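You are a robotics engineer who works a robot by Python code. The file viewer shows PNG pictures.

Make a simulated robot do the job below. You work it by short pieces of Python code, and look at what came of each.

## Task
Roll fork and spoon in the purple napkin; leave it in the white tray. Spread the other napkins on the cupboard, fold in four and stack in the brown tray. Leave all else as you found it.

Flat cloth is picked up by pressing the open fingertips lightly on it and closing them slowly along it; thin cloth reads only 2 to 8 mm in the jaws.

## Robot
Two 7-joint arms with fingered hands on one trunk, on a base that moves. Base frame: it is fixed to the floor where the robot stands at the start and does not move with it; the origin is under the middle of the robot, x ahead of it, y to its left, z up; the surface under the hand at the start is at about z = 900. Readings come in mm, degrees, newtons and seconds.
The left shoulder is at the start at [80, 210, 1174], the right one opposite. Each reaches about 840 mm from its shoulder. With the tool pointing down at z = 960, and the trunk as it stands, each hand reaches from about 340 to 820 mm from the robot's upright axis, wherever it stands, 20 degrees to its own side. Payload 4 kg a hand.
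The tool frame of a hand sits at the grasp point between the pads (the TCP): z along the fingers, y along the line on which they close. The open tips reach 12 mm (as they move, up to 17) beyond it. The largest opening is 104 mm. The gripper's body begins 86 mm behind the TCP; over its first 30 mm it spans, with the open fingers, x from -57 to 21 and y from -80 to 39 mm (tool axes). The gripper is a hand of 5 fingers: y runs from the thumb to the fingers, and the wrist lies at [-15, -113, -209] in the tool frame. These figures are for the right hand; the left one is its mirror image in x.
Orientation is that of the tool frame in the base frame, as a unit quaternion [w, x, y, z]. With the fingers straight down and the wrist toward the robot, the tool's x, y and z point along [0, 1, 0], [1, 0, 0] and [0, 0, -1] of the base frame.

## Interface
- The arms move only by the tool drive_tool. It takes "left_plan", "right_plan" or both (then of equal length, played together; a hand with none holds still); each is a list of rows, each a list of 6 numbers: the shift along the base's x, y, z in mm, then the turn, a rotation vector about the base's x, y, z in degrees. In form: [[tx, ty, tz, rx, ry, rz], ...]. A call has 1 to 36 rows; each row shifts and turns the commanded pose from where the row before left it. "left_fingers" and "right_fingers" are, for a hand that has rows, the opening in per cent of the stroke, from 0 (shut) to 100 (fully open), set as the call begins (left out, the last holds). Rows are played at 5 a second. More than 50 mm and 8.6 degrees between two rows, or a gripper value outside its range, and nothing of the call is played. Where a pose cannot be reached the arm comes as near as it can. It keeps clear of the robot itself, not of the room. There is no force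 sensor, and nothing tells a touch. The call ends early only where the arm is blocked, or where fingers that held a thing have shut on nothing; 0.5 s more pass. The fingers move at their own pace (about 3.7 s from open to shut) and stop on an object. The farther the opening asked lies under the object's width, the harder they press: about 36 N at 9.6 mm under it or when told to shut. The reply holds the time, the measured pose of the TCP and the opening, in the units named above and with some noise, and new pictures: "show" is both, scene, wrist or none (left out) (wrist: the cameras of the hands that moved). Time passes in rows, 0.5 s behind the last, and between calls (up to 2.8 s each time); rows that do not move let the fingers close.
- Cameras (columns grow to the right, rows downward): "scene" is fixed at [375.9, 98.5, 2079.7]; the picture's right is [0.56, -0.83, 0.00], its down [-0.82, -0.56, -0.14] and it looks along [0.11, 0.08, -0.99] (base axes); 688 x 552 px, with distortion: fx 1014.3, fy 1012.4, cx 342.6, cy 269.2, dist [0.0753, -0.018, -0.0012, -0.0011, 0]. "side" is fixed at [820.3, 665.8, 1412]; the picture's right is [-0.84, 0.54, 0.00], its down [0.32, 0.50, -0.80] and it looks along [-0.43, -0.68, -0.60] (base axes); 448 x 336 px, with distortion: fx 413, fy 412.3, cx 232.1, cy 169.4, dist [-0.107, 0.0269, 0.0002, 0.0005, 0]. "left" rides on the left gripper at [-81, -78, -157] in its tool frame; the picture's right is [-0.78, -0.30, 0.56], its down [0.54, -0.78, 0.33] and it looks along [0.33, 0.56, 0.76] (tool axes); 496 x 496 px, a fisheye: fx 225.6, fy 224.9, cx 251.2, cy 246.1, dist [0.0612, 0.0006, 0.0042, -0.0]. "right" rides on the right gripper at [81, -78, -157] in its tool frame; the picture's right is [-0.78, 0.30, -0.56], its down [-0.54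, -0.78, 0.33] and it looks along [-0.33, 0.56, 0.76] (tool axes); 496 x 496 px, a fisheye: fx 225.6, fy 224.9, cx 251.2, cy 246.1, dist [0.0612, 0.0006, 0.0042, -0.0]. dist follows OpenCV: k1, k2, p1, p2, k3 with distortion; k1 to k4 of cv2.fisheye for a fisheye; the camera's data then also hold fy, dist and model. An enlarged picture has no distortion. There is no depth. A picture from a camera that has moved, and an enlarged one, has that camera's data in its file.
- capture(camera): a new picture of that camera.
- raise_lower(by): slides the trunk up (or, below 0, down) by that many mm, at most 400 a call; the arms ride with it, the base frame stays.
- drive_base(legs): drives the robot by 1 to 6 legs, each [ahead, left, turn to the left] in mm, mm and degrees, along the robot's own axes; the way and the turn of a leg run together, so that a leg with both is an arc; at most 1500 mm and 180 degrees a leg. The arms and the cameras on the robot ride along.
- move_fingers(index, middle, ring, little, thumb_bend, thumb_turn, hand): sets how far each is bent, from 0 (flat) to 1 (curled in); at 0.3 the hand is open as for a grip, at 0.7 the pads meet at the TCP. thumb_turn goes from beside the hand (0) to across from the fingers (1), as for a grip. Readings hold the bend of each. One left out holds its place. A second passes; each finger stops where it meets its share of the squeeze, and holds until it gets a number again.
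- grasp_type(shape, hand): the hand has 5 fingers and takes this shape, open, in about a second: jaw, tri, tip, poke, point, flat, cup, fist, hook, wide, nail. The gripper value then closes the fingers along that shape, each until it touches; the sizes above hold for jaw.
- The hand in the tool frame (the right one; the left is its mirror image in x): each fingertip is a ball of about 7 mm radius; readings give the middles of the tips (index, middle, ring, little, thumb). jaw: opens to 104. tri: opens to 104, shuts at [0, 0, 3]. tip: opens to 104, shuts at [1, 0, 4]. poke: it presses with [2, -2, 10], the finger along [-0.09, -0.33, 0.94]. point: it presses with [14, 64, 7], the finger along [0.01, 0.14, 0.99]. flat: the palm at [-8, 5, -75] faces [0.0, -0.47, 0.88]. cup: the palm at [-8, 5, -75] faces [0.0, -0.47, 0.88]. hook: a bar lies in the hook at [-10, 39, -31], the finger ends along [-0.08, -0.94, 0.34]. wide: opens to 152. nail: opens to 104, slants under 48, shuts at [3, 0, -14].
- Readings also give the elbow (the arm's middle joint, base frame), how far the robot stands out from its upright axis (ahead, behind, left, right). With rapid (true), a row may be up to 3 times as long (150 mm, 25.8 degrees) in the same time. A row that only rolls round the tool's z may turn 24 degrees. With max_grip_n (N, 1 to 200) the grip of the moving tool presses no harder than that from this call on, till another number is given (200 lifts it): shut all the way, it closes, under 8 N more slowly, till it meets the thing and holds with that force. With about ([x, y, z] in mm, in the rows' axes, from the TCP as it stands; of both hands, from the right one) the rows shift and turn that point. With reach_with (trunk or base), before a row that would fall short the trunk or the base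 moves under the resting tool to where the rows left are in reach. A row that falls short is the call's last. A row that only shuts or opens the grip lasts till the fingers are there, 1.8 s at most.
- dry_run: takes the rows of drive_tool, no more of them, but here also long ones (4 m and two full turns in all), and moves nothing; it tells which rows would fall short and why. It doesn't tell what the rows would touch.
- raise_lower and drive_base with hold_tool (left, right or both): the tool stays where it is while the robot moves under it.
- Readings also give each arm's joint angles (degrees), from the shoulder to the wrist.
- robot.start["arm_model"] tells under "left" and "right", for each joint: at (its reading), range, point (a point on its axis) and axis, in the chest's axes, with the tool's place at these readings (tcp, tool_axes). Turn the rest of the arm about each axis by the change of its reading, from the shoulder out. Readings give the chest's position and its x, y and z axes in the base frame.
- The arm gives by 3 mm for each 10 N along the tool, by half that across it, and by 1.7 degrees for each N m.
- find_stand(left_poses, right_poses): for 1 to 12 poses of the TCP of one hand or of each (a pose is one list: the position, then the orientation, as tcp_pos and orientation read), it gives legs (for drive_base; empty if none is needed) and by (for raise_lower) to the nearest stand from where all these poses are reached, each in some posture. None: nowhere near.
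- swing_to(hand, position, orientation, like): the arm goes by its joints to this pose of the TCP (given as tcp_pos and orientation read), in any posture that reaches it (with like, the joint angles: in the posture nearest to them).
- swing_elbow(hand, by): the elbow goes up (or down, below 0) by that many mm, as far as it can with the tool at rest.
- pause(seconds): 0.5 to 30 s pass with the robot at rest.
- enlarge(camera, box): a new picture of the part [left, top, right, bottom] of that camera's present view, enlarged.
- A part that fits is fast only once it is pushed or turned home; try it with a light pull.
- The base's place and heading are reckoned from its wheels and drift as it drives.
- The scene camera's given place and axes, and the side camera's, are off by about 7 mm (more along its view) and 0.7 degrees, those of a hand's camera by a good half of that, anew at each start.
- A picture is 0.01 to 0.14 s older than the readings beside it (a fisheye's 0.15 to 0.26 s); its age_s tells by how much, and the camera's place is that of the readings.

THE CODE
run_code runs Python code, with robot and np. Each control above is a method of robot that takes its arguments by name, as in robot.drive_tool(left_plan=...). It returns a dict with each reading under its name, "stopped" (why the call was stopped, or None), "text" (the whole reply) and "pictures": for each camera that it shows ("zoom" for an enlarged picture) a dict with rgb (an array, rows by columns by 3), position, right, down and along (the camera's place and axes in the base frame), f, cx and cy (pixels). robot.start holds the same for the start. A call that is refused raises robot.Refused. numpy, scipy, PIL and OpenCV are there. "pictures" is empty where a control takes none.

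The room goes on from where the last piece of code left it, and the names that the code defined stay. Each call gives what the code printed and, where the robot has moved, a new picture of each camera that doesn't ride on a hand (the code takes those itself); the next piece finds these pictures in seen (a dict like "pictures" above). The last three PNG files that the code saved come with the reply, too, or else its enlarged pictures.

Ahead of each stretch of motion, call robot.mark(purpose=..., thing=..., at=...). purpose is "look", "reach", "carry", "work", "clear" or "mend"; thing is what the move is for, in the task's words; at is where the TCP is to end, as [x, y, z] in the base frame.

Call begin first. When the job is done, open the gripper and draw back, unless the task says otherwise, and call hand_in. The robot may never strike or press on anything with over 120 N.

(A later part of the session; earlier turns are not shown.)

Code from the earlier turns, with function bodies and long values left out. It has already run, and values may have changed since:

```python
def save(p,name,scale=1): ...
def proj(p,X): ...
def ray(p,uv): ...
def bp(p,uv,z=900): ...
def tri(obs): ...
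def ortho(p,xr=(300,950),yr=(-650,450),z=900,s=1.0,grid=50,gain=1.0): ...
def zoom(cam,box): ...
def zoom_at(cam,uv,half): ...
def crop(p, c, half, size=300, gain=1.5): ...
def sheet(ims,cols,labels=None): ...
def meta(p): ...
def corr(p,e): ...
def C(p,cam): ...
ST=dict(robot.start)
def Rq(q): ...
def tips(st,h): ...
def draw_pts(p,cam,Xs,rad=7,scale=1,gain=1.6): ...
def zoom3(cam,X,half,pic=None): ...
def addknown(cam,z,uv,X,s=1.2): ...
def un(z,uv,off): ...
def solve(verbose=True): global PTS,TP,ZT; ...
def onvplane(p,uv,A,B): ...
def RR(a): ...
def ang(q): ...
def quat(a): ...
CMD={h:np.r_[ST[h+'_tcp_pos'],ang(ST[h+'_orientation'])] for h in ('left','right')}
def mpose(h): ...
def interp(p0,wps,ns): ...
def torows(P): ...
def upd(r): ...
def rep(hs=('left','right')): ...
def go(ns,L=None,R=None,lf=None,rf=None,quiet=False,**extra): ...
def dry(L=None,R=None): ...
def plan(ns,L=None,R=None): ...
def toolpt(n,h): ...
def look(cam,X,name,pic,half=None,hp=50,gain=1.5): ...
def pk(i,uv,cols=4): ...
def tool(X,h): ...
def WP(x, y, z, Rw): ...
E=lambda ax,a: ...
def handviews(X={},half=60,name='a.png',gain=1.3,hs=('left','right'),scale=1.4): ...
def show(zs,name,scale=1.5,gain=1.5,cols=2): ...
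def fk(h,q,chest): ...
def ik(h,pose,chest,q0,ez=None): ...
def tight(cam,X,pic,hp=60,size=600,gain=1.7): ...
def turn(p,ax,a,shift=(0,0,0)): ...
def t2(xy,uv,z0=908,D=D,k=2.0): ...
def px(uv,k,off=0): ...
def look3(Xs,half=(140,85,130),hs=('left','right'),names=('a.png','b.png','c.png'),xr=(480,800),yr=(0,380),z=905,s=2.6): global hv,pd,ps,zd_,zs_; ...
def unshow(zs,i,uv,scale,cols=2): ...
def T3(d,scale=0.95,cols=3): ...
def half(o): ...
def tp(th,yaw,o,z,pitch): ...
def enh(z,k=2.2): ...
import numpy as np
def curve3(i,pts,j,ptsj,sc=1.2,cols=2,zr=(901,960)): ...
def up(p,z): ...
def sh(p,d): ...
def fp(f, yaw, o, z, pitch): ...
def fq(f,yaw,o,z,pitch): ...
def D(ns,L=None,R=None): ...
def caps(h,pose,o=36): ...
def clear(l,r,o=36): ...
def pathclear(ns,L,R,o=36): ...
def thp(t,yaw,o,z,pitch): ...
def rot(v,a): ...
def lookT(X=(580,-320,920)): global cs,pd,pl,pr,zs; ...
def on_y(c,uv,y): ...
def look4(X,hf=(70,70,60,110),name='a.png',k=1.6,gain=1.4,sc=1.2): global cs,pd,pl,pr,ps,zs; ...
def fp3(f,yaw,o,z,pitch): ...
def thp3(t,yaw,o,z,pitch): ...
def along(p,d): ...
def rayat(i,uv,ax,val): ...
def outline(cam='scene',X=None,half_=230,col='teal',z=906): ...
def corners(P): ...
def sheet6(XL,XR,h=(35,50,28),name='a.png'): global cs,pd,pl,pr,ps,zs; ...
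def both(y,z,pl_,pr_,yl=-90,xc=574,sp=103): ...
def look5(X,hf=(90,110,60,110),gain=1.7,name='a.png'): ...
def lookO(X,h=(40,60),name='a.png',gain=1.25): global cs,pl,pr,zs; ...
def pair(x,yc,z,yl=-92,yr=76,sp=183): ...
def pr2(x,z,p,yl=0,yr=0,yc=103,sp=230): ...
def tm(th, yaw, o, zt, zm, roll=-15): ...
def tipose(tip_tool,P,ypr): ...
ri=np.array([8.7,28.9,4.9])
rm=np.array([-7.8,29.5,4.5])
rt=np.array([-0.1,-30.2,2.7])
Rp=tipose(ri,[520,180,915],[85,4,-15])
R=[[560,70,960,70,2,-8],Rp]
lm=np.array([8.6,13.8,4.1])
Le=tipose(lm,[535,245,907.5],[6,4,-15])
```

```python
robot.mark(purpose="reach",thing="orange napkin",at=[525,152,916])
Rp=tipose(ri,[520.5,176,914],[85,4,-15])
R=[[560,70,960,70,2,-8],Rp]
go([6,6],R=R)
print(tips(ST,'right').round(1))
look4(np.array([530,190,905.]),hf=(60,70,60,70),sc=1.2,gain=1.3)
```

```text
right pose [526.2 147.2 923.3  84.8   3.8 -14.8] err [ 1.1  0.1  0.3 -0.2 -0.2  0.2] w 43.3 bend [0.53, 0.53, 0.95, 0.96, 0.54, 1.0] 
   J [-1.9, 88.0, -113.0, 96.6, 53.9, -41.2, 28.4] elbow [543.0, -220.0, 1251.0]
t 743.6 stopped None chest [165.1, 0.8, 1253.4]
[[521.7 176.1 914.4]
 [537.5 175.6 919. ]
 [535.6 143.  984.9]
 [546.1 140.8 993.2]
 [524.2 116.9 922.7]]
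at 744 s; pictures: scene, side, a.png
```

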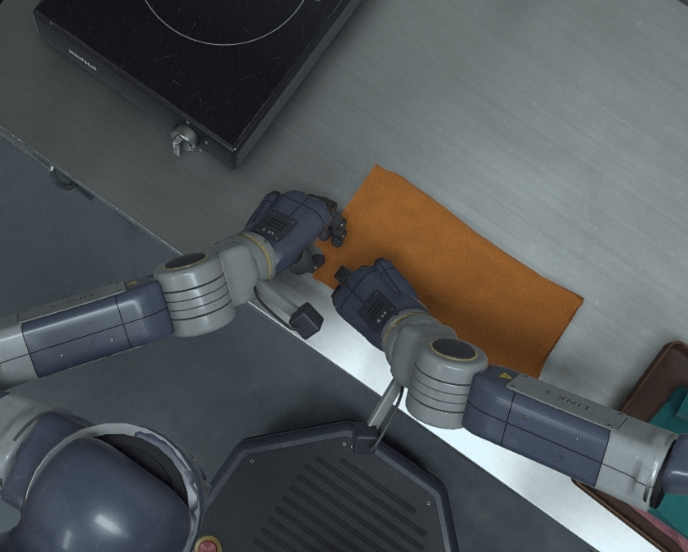

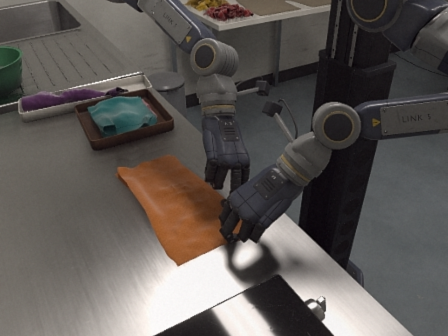

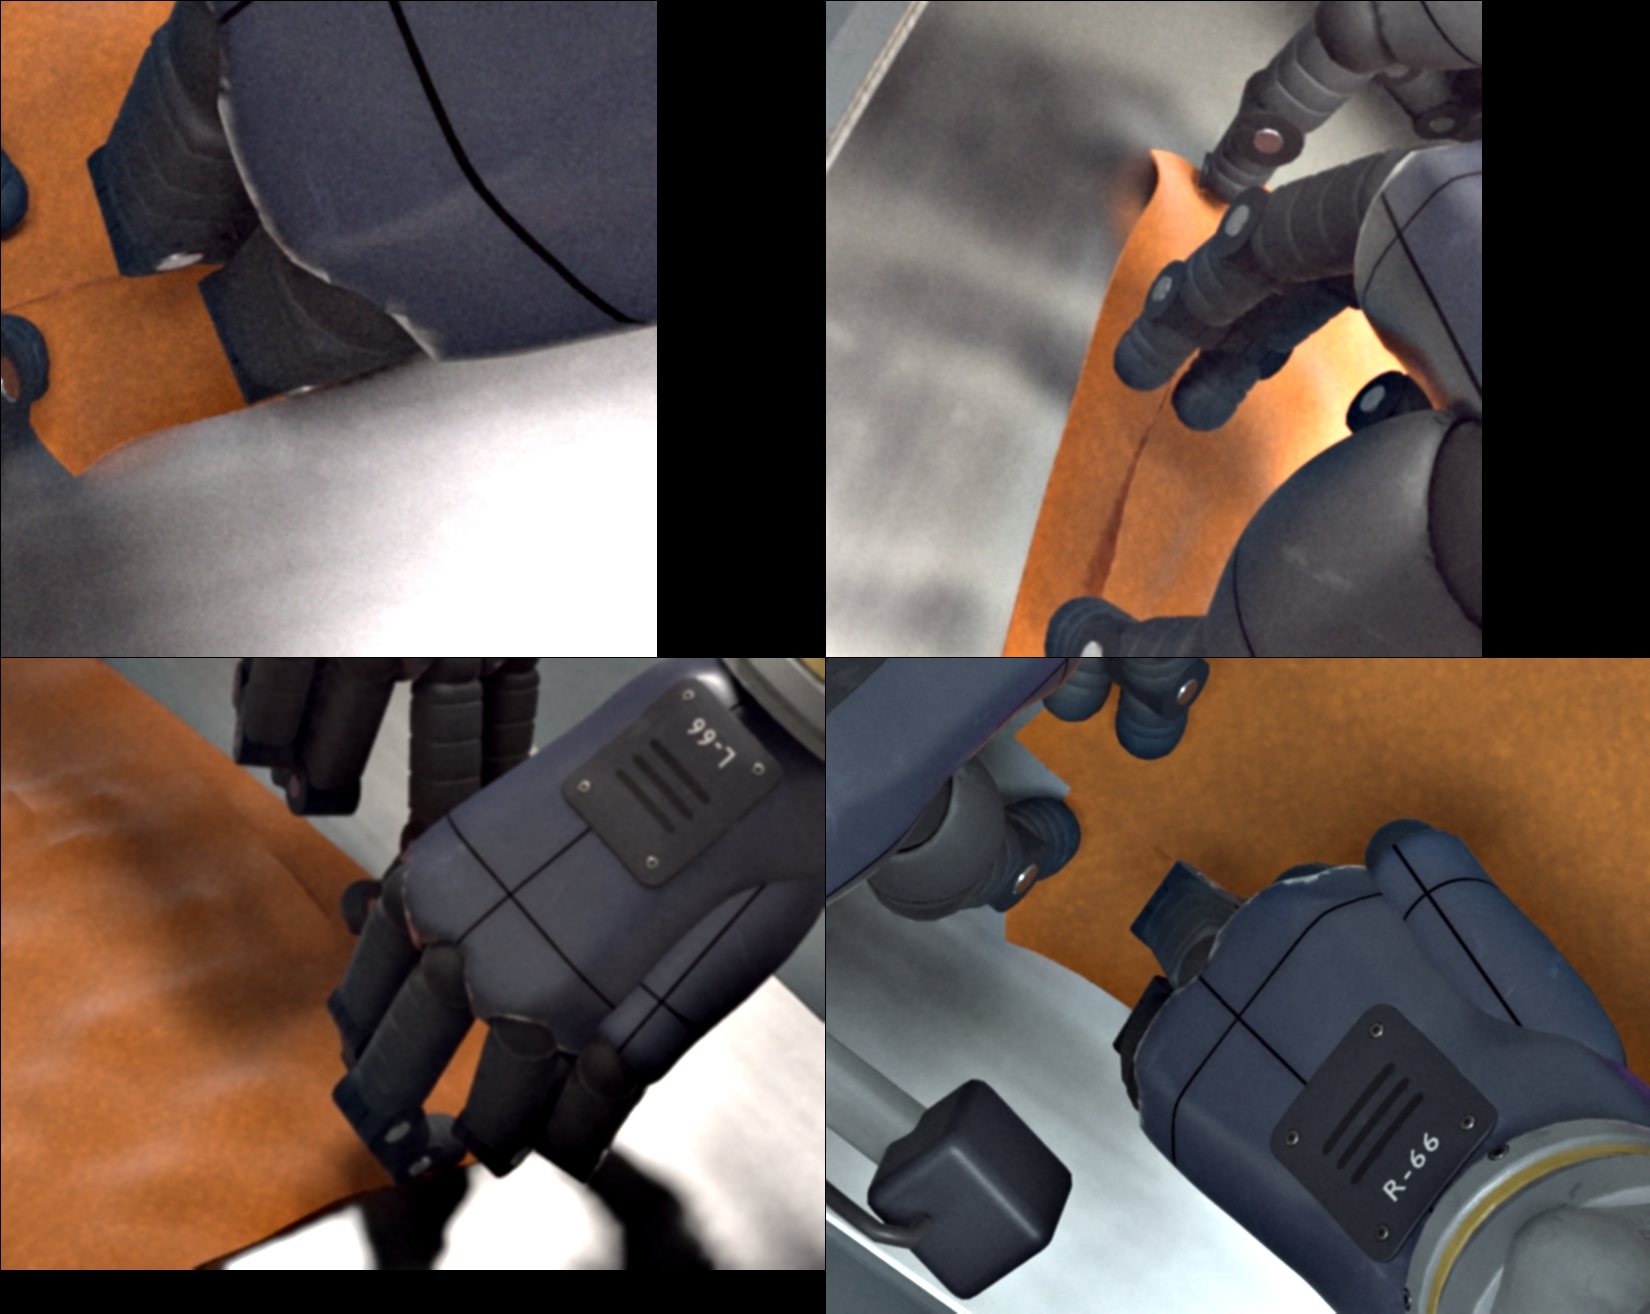

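```python
robot.mark(purpose="work",thing="orange napkin",at=[523,237,915])
Rq=tipose(ri,[519.5,176,906.0],[85,4,-15])
L1=tipose(lm,[561,250.5,907.3],[6,4,-15])
L2=tipose(lm,[547,249,907.3],[6,5,-15])
go([3,1,4],L=[L1,L1,L2],R=[Rq,Rq,Rq],max_grip_n=8)
print(tips(ST,'right').round(1));print(tips(ST,'left').round(1))
look4(np.array([540,220,905.]),hf=(60,70,60,70),sc=1.2,gain=1.3)
```

```text
Traceback (most recent call last):
  File "code10", line 39, in go
    if not quiet or r['stopped']: rep(list(ends))
                                  ~~~^^^^^^^^^^^^
  File "code10", line 31, in rep
    print(h,'pose',mpose(h),'err',mpose(h)-CMD[h],'w',ST[h+'_gripper_width'],'bend',ST[h+'_bend'],'\n   J',ST[h+'_joint angles'],'elbow',ST[h+'_elbow'])
                   ~~~~~^^^
  File "code10", line 9, in mpose
    def mpose(h): return np.r_[ST[h+'_tcp_pos'],ang(ST[h+'_orientation'])]
                                                ~~~^^^^^^^^^^^^^^^^^^^^^^
  File "code10", line 5, in ang
    def ang(q): return (Rq(q)*R0.inv()).as_euler('ZYX',degrees=True)
                        ~~^^^
TypeError: 'list' object is not callable
at 746 s; pictures: scene, side
```

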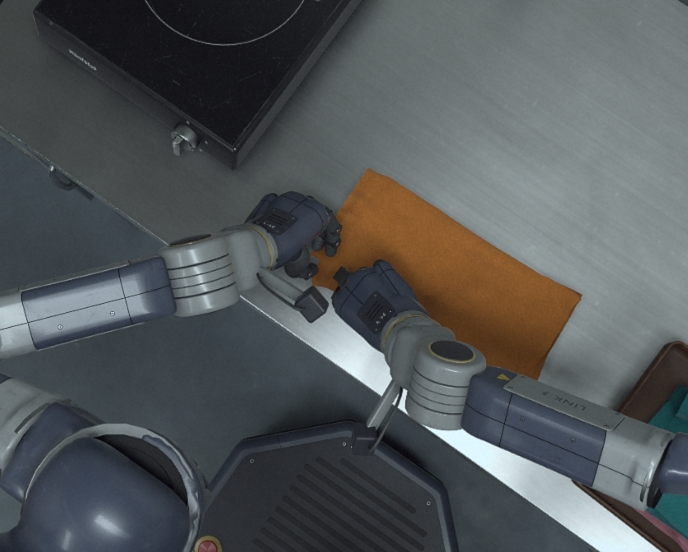

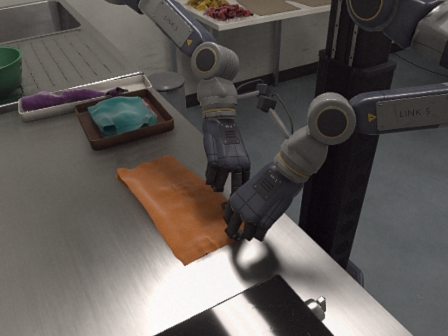

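```python
from scipy.spatial.transform import Rotation as _Rot
RPIN=list(Rq)
def Rq(q): return _Rot.from_quat([q[1],q[2],q[3],q[0]])
import types
used=set()
for n,f in list(globals().items()):
    if isinstance(f,types.FunctionType) and f.__code__.co_filename.startswith('code'):
        for nm in f.__code__.co_names:
            if nm in ('R','L1','L2','Rp','ri','rm','rt','lm','Le','p','ypr','o','f'): used.add((n,nm))
print(used)
print(ST.get('stopped'), CMD)
rep(['left','right'])
print(tips(ST,'right').round(1));print(tips(ST,'left').round(1))
look4(np.array([540,220,905.]),hf=(60,70,60,70),sc=1.2,gain=1.3)
```

```text
set()
None {'left': array([534.6, 240.4, 914.7,   6. ,   5. , -15. ]), 'right': array([524.1, 147.1, 915. ,  85. ,   4. , -15. ])}
left pose [535.3 241.2 915.7   6.    4.8 -15.1] err [ 0.7  0.8  1.  -0.  -0.2 -0.1] w 14.1 bend [0.64, 0.65, 0.95, 0.96, 0.65, 1.0] 
   J [93.3, 72.7, -117.9, 124.3, 41.1, -47.1, 59.1] elbow [210.0, 497.0, 1174.0]
right pose [525.4 148.1 916.8  84.8   3.5 -14.9] err [ 1.3  1.   1.8 -0.2 -0.5  0.1] w 42.5 bend [0.53, 0.53, 0.95, 0.96, 0.53, 1.0] 
   J [-2.2, 87.2, -113.9, 96.2, 52.1, -40.4, 29.8] elbow [543.0, -218.0, 1247.0]
t 745.7 stopped None chest [164.9, 0.7, 1253.9]
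[[520.6 176.6 909.3]
 [536.7 176.5 912.7]
 [534.7 143.6 978.4]
 [545.2 141.3 986.7]
 [523.4 117.9 916.1]]
[[550.  232.7 913. ]
 [547.7 249.8 908.4]
 [529.  279.3 962.9]
 [526.5 290.6 967. ]
 [520.5 239.2 913.2]]
at 746 s; pictures: a.png
```

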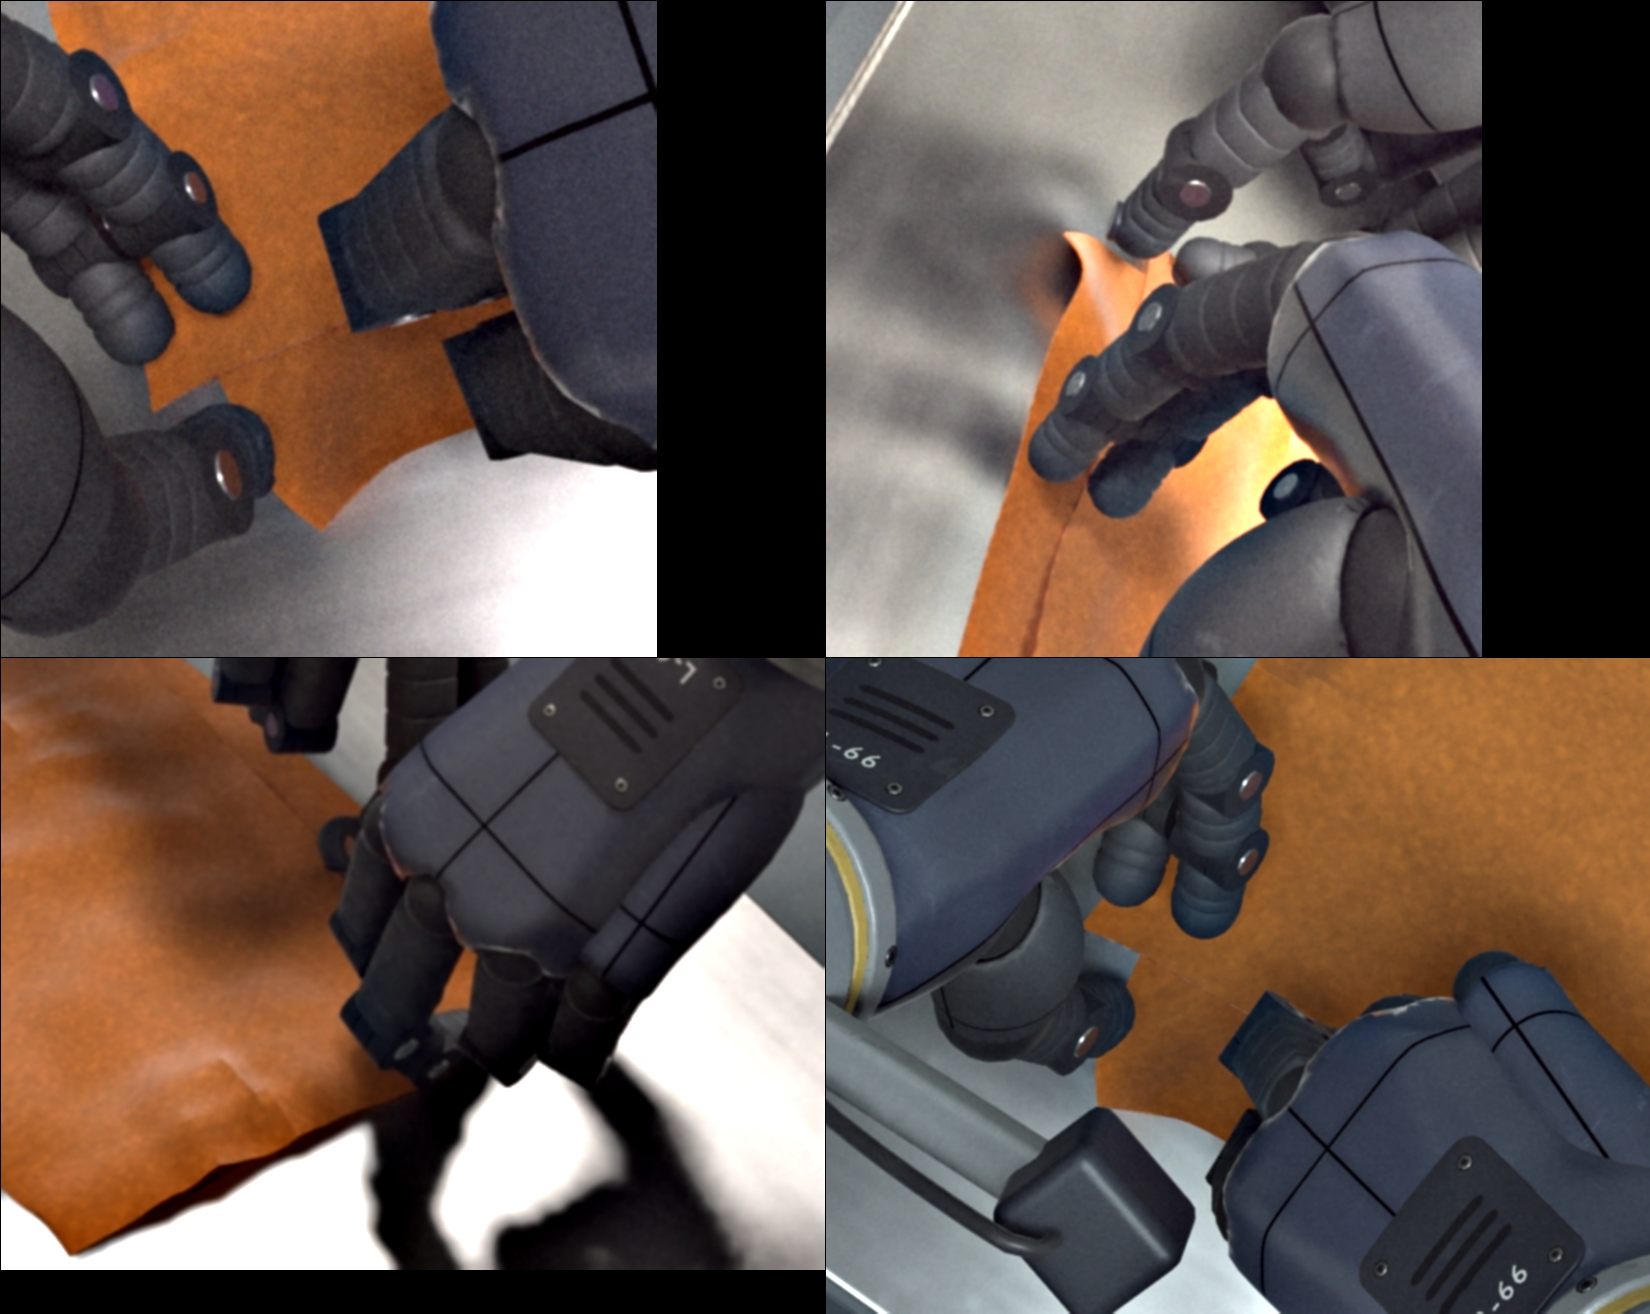

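```python
look3(np.array([590,200,905.]),half=(130,85,110),xr=(470,700),yr=(80,300),z=903,s=4.5)
```

```text
at 746 s; pictures: a.png, b.png, c.png
```

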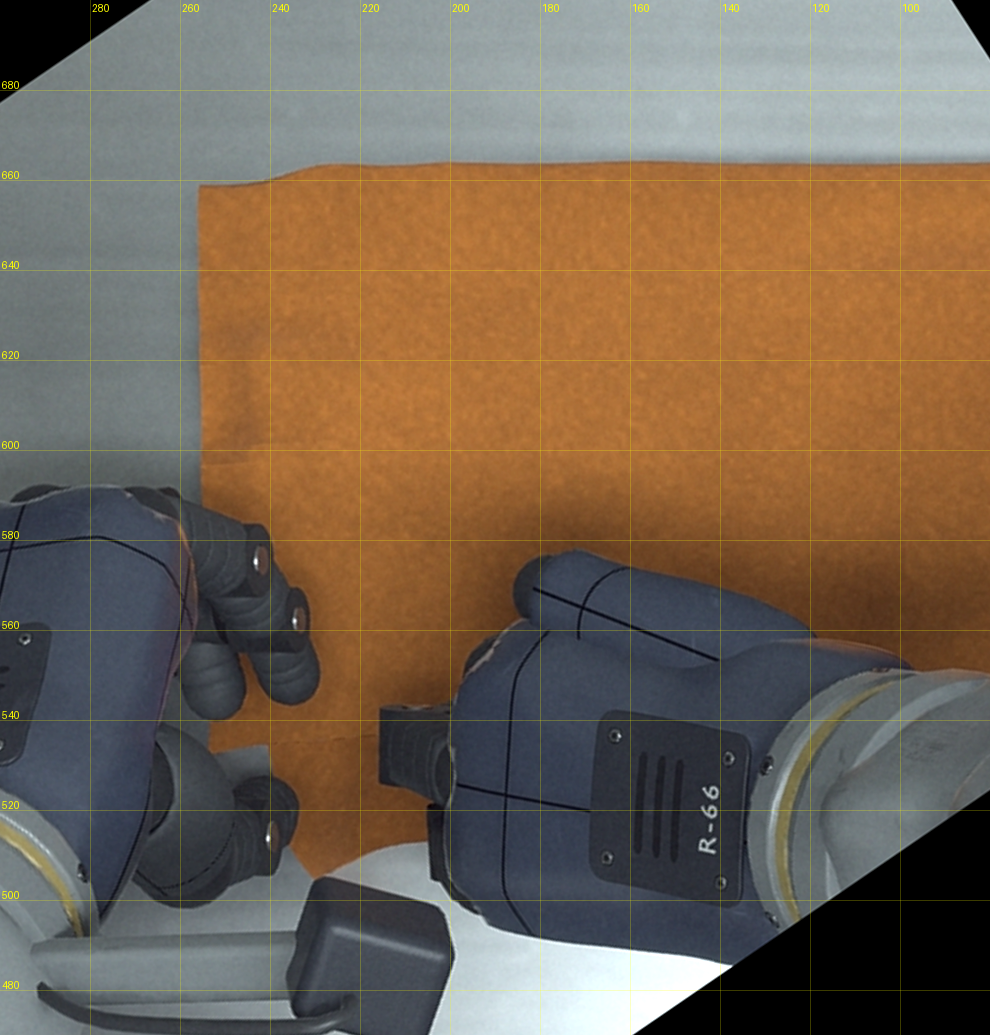

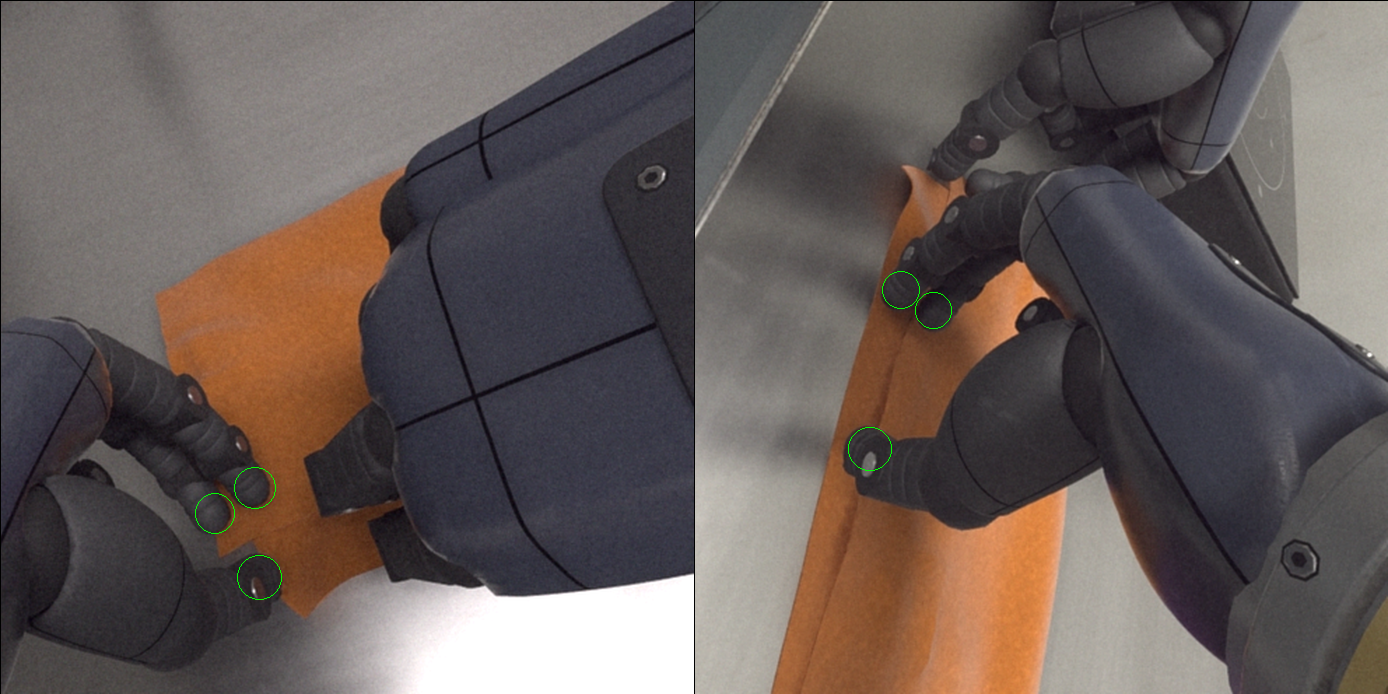

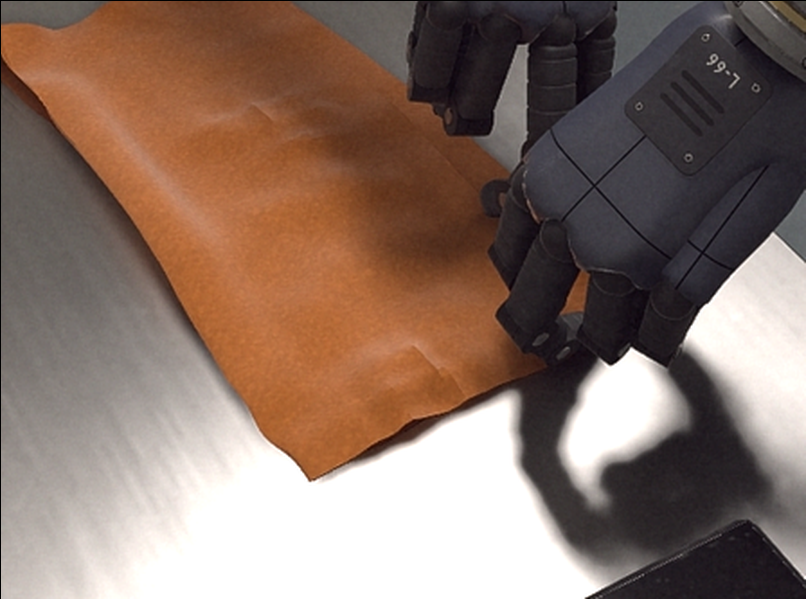

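```python
La=[[540,248,945,0,3,-12],[600,255,975,-35,0,-4]]
Ra=[[527,143,940,86,3,-11],[540,118,960,89,0,-3]]
Lb=[[652,200,972,-75,0,0],[648,108,945,-90,-0.5,0]]
Rb=[[546,106,955,90,-0.5,0],[547,105,945,90,-0.5,0]]
print(pathclear([3,5,5,5],La+Lb,Ra+Rb,42)); D([3,5,5,5],La+Lb,Ra+Rb)
for sp in (95,98,100,103): print(sp, clear([547+sp,105,910,-90,-.5,0],[547,105,910,90,-.5,0],42), clear([547+sp,105,910,-90,-.5,0],[547,105,910,90,-.5,0],0))
```

```text
(np.float64(20.0), 17)
['every row is in reach']
95 (np.float64(14.5), 0, 2) (np.float64(14.5), 0, 2)
98 (np.float64(17.5), 0, 2) (np.float64(17.5), 0, 2)
100 (np.float64(19.4), 0, 2) (np.float64(19.4), 0, 2)
103 (np.float64(22.4), 0, 2) (np.float64(22.4), 0, 2)
at 746 s; pictures: scene, side
```

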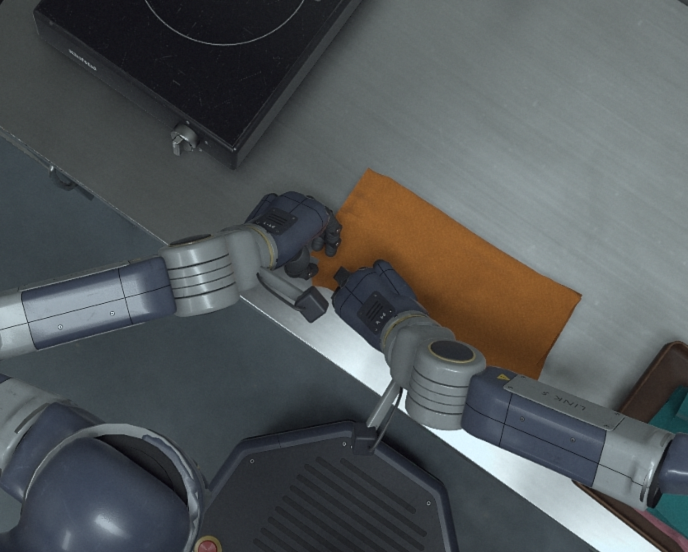

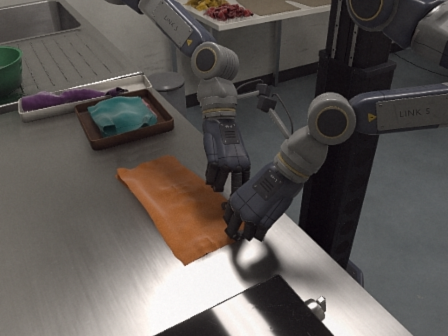

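```python
robot.mark(purpose="reach",thing="orange napkin",at=[646,105,910])
go([3],L=[[537,244,942,4,4,-14]],R=[[525,146,936,85,4,-14]],quiet=True)
go([6],L=[[610,262,978,-42,0,-3]],R=[[540,108,962,89,0,-3]],lf=42,max_grip_n=8)
look3(np.array([590,110,905.]),half=(210,150,170),xr=(470,740),yr=(-90,300),z=903,s=3)
```

```text
left pose [609.2 262.8 977.1 -41.9   0.   -2.9] err [-0.8  0.8 -0.9  0.1  0.   0.1] w 41.8 bend [0.53, 0.54, 0.95, 0.96, 0.54, 1.0] 
   J [78.0, 89.5, -103.9, 104.2, 102.7, -42.2, -23.1] elbow [288.0, 507.0, 1255.0]
right pose [540.4 108.1 962.2  88.7  -0.1  -2.9] err [ 0.4  0.1  0.2 -0.3 -0.1  0.1] w 42.9 bend [0.53, 0.53, 0.95, 0.96, 0.53, 1.0] 
   J [11.8, 92.5, -109.3, 96.7, 90.9, -33.1, -5.8] elbow [531.0, -291.0, 1272.0]
t 748.9 stopped None chest [165.8, 0.7, 1252.5]
at 749 s; pictures: scene, side, a.png, b.png, c.png
```

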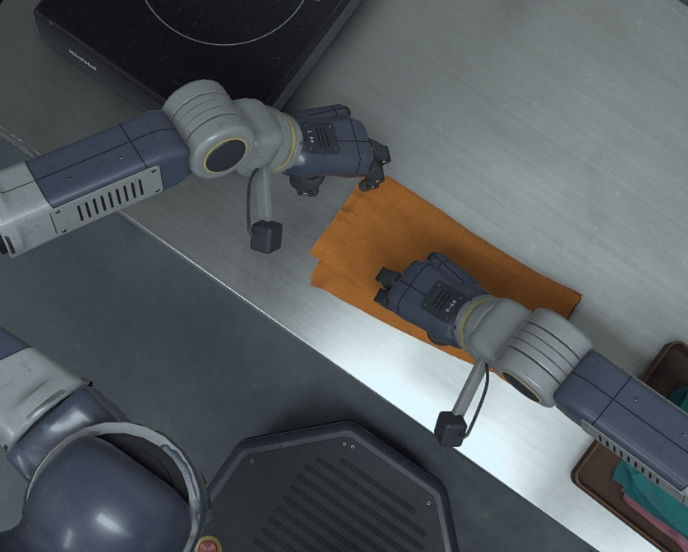

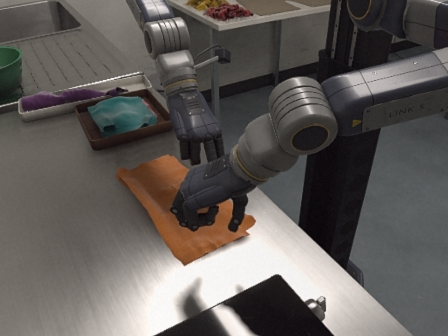

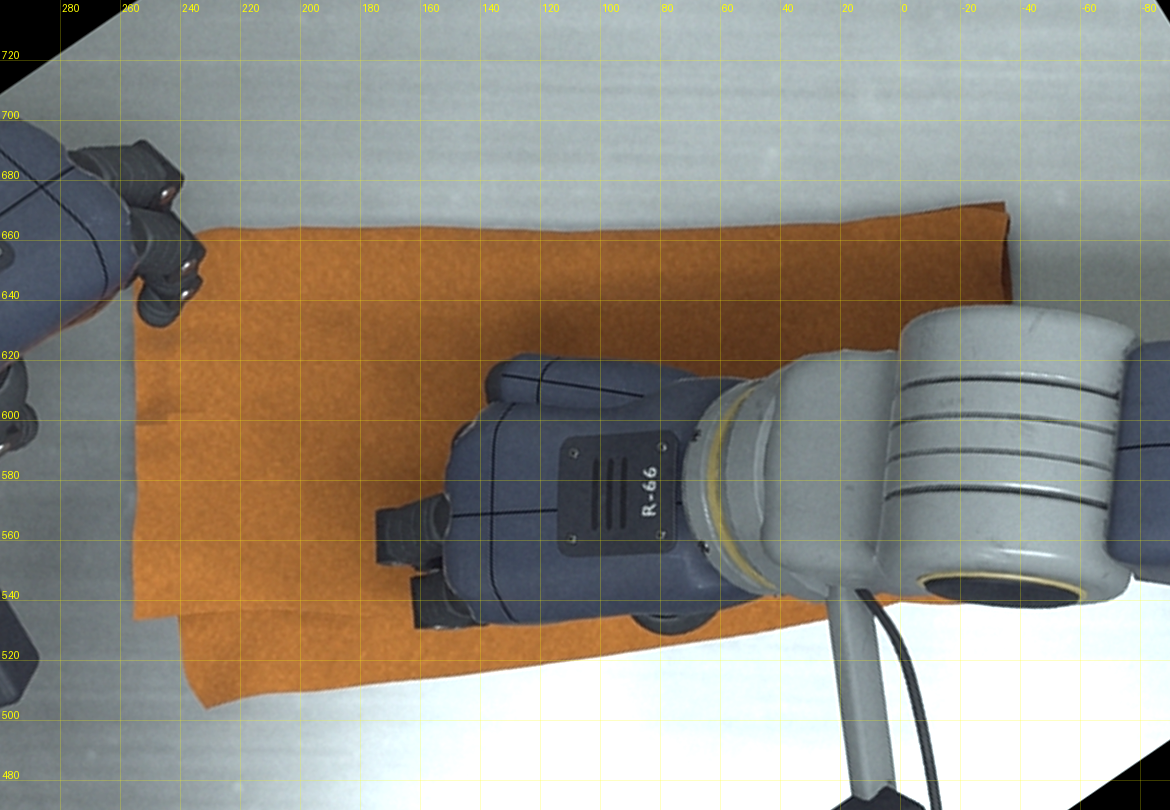

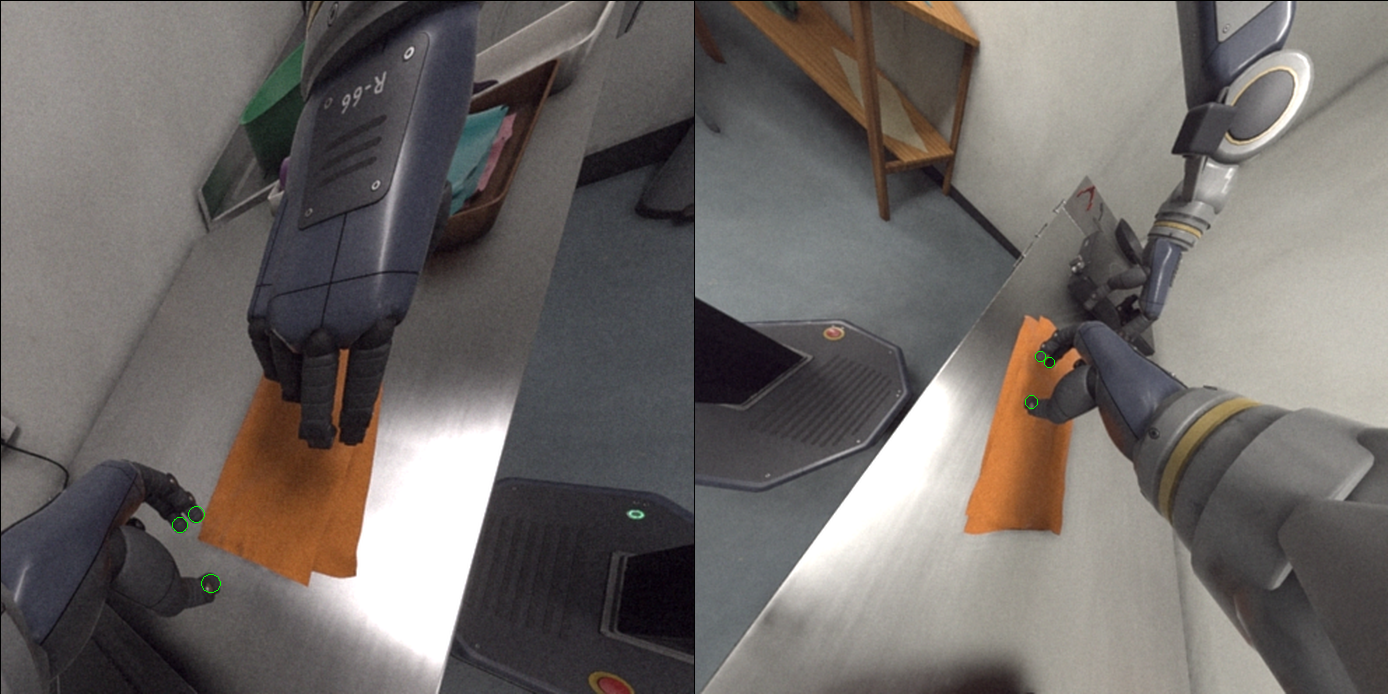

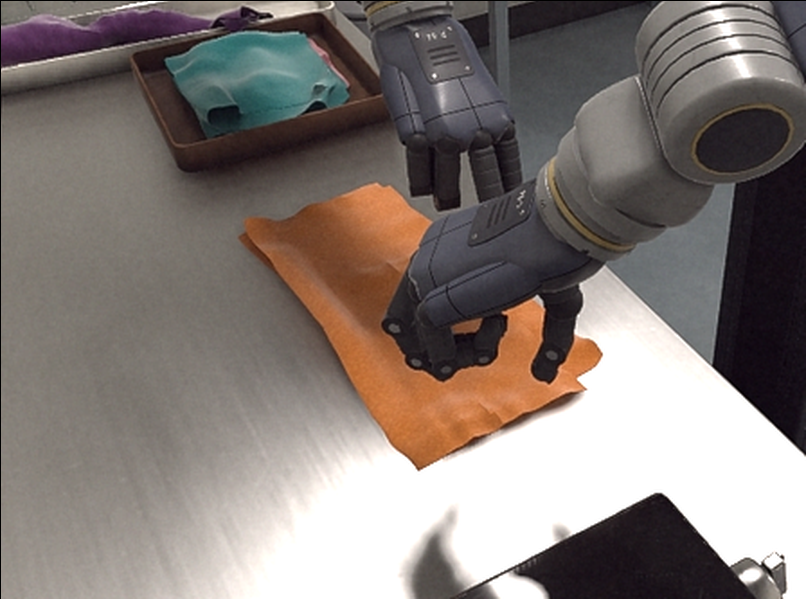

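```python
for Lf in ([625,-301,958,-102,4,0],[636,-300,958,-102,4,0],[640,-300,958,-98,0,0],[645,-303,958,-100,8,0],[645,-303,958,-100,4,8],[645,-303,958,-100,4,-8]):
    print(Lf,end=' '); D([6,10,10],[[647,110,1000,-90,0,0],[640,-100,1060,-105,0,0],Lf],None)
    print('   clear',clear(Lf,[Lf[0]-99,Lf[1],Lf[2],90,-20,0],0))
look3(np.array([580,-235,920.]),half=(150,60,100),xr=(460,720),yr=(-380,-100),z=925,s=3.5)
```

```text
[625, -301, 958, -102, 4, 0] ['left hand would fall short: row 22, 23, 24, 25, 26 (row 22: the arm would meet the other arm; short by 19.0 mm and 0.0 degrees; the last pose is in reach with the trunk moved by -100.0 mm; with reach_with the robot looks for a place from which the rows are in reach)']
   clear (np.float64(11.2), 0, 2)
[636, -300, 958, -102, 4, 0] ['left hand would fall short: row 22, 23, 24, 25, 26 (row 22: the arm would meet the other arm; short by 18.0 mm and 0.0 degrees; the last pose is in reach with the trunk moved by -150.0 mm; with reach_with the robot looks for a place from which the rows are in reach)']
   clear (np.float64(11.2), 0, 2)
[640, -300, 958, -98, 0, 0] ['left hand would fall short: row 22, 23, 24, 25, 26 (row 22: the arm would meet the other arm; short by 16.0 mm and 1.0 degrees; the last pose is in reach with the trunk moved by -100.0 mm; with reach_with the robot looks for a place from which the rows are in reach)']
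   clear (np.float64(12.7), 0, 2)
[645, -303, 958, -100, 8, 0] ['left hand would fall short: row 22, 23, 24, 25, 26 (row 22: the arm would meet the other arm; short by 19.0 mm and 1.0 degrees; no clear posture reaches the last pose from here; it does with the base 0.0 mm ahead and -100.0 to the left and the trunk moved by -150.0; it does with the tool turned by [-5.0, -29.0, -4.0] degrees about the base axes; with reach_with the robot looks for a place from which the rows are in reach)']
   clear (np.float64(11.8), 0, 2)
[645, -303, 958, -100, 4, 8] ['left hand would fall short: row 23, 24, 25, 26 (row 23: the arm would meet the other arm; short by 25.0 mm and 1.0 degrees; the last pose is in reach with the trunk moved by -100.0 mm; with reach_with the robot looks for a place from which the rows are in reach)']
   clear (np.float64(-0.5), 0, 2)
[645, -303, 958, -100, 4, -8] ['left hand would fall short: row 22, 23, 24, 25, 26 (row 22: the arm would meet the other arm; short by 26.0 mm and 1.0 degrees; no clear posture reaches the last pose from here; it does with the base 71.0 mm ahead and -71.0 to the left and the trunk moved by -150.0; with reach_with the robot looks for a place from which the rows are in reach)']
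   clear (np.float64(24.9), 0, 2)
at 749 s; pictures: scene, side, a.png, b.png, c.png
```

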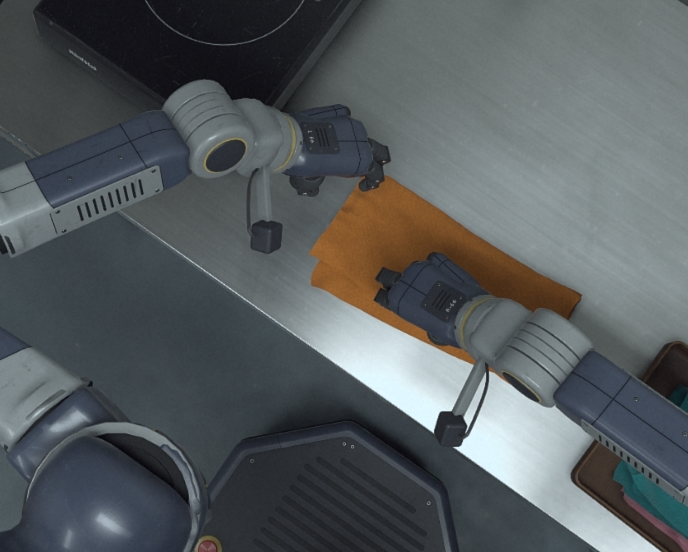

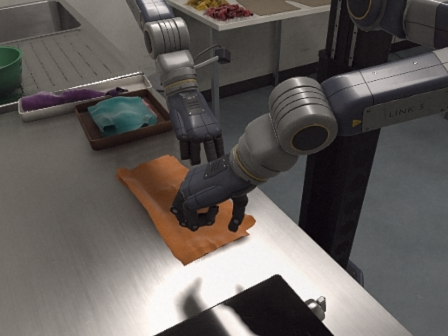

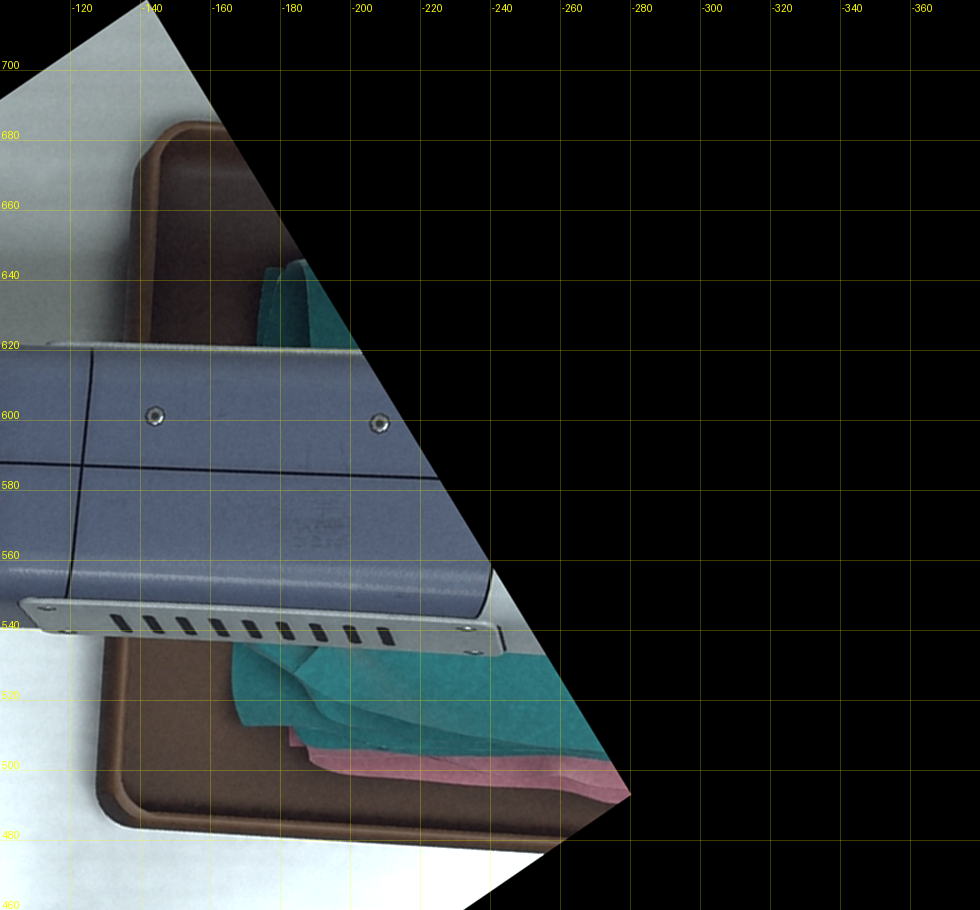

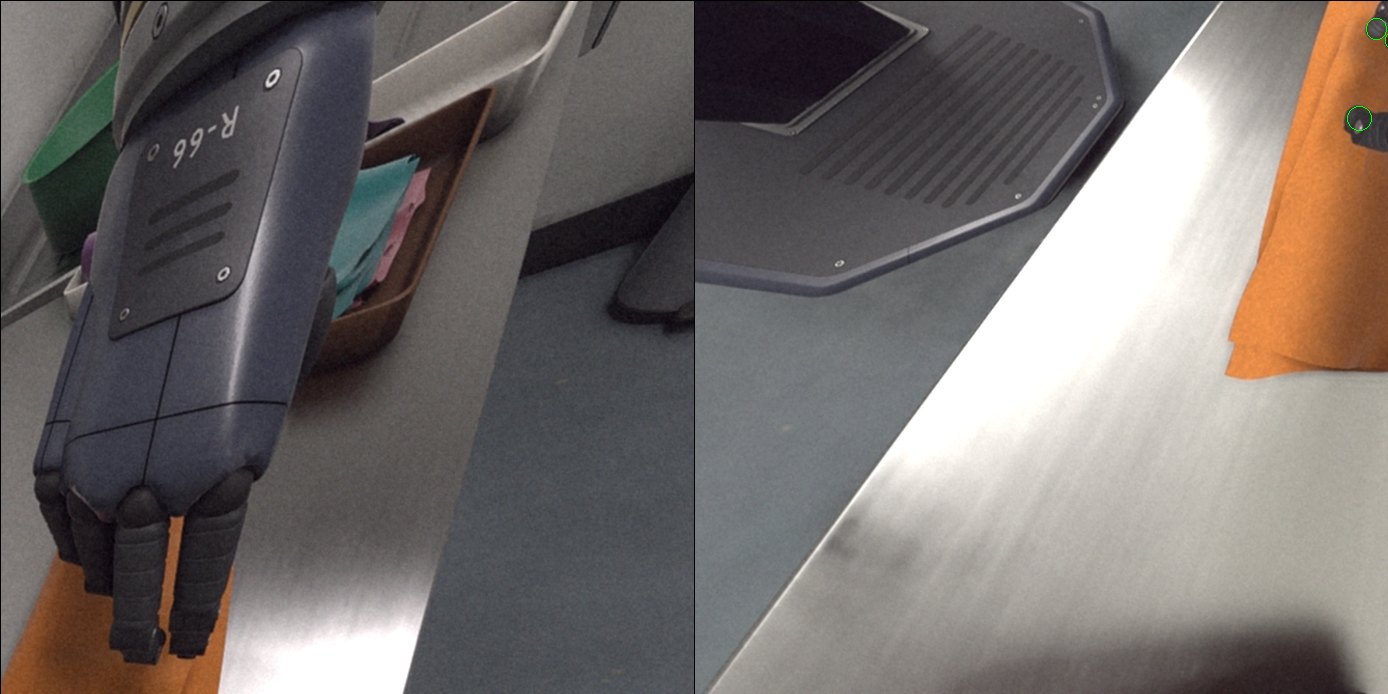

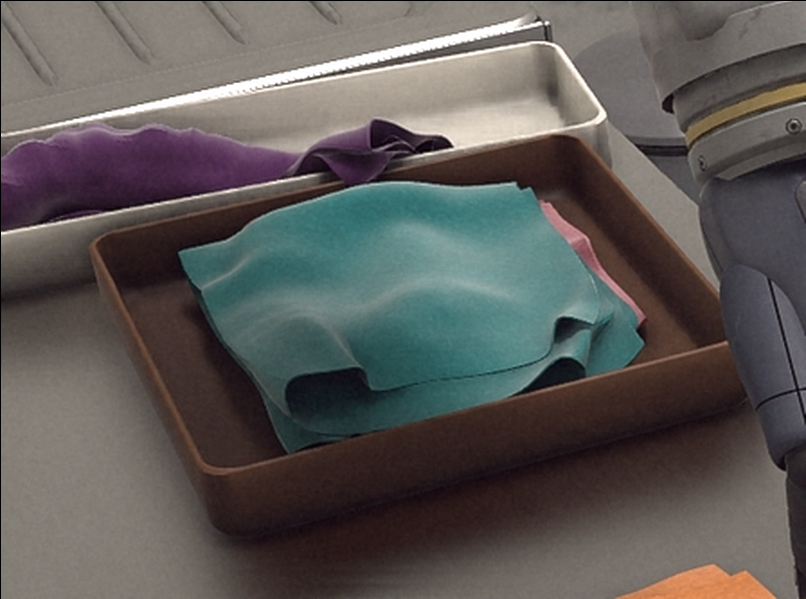

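```python
def carry(xc,sp=99,yend=-300):
    W=[both(106,1062,0,0,-100,597,sp),both(-80,1064,0,0,-110,597,sp),both(-165,1058,0,-4,-110,xc+6,sp),both(-225,1028,1,-10,-108,xc+4,sp),both(-262,1000,2,-14,-106,xc+2,sp),both(-287,977,3,-17,-104,xc,sp),both(yend,958,4,-20,-102,xc,sp)]
    return [w[0] for w in W],[w[1] for w in W]
for xc in (580,586,592):
    Lc,Rc=carry(xc)
    Lc=[[652,200,972,-75,0,0],[647,110,945,-90,-0.5,0]]+Lc; Rc=[[546,106,955,90,-0.5,0],[548,105,945,90,-0.5,0]]+Rc
    ns=[3,3,4,5,3,2,2,2,2]
    print(xc,pathclear(ns,Lc,Rc,0)); D(ns,Lc,Rc)
```

```text
580 (np.float64(11.0), 22)
['every row is in reach']
586 (np.float64(11.0), 22)
['every row is in reach']
592 (np.float64(11.0), 22)
['left hand would fall short: row 26 (row 26: joint 4 at its end (1 is at the shoulder); short by 9.0 mm and 1.0 degrees; no clear posture reaches the last pose from here; it does with the base 0.0 mm ahead and -100.0 to the left and the trunk moved by -150.0; it does with the tool turned by [-6.0, -29.0, -2.0] degrees about the base axes; with reach_with the robot looks for a place from which the rows are in reach)']
at 749 s; pictures: scene, side
```

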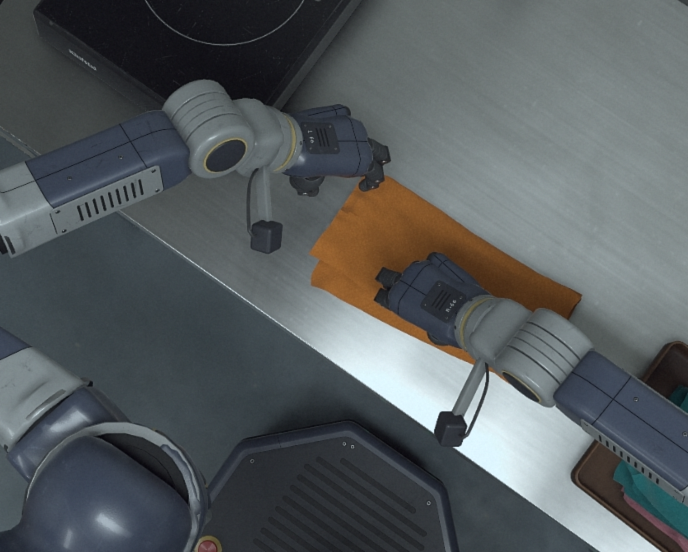

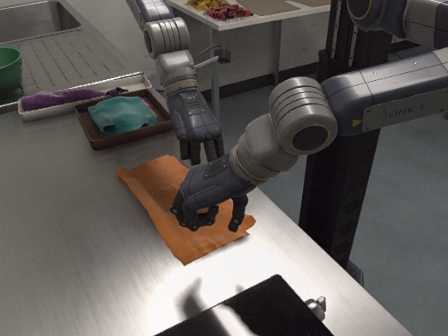

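```python
Lh=[[652,195,970,-76,0,0],[647,109,930,-90,-0.5,0]]; Rh=[[546,106,950,90,-0.5,0],[549,105,930,90,-0.5,0]]
print(pathclear([5,6],Lh,Rh,42))
go([5,6],L=Lh,R=Rh)
print(tips(ST,'right').round(1));print(tips(ST,'left').round(1))
sheet6(np.array([647,109,905.]),np.array([549,105,905.]),h=(55,65,45))
```

```text
(np.float64(17.2), 10)
left pose [646.7 109.2 928.9 -89.8  -0.6  -0.3] err [-0.3  0.2 -1.1  0.2 -0.1 -0.3] w 41.8 bend [0.53, 0.54, 0.95, 0.96, 0.54, 1.0] 
   J [43.7, 76.8, -98.6, 80.5, 112.0, -58.7, -63.2] elbow [442.0, 425.0, 1189.0]
right pose [550.  105.4 929.9  89.5  -0.6  -0.2] err [ 1.   0.4 -0.1 -0.5 -0.1 -0.2] w 42.9 bend [0.53, 0.53, 0.95, 0.96, 0.53, 1.0] 
   J [12.3, 85.5, -109.6, 90.9, 94.9, -33.7, -16.2] elbow [531.0, -294.0, 1237.0]
t 751.7 stopped None chest [166.6, 0.3, 1254.3]
[[541.2 134.2 926.3]
 [558.1 134.9 925.7]
 [574.8  97.2 986.6]
 [587.2  95.3 991.9]
 [549.9  75.2 926.9]]
[[638.   80.3 924.9]
 [656.5  80.4 925.3]
 [672.  116.1 984. ]
 [682.1 117.9 990.7]
 [647.  139.3 925. ]]
at 752 s; pictures: scene, side, a.png
```

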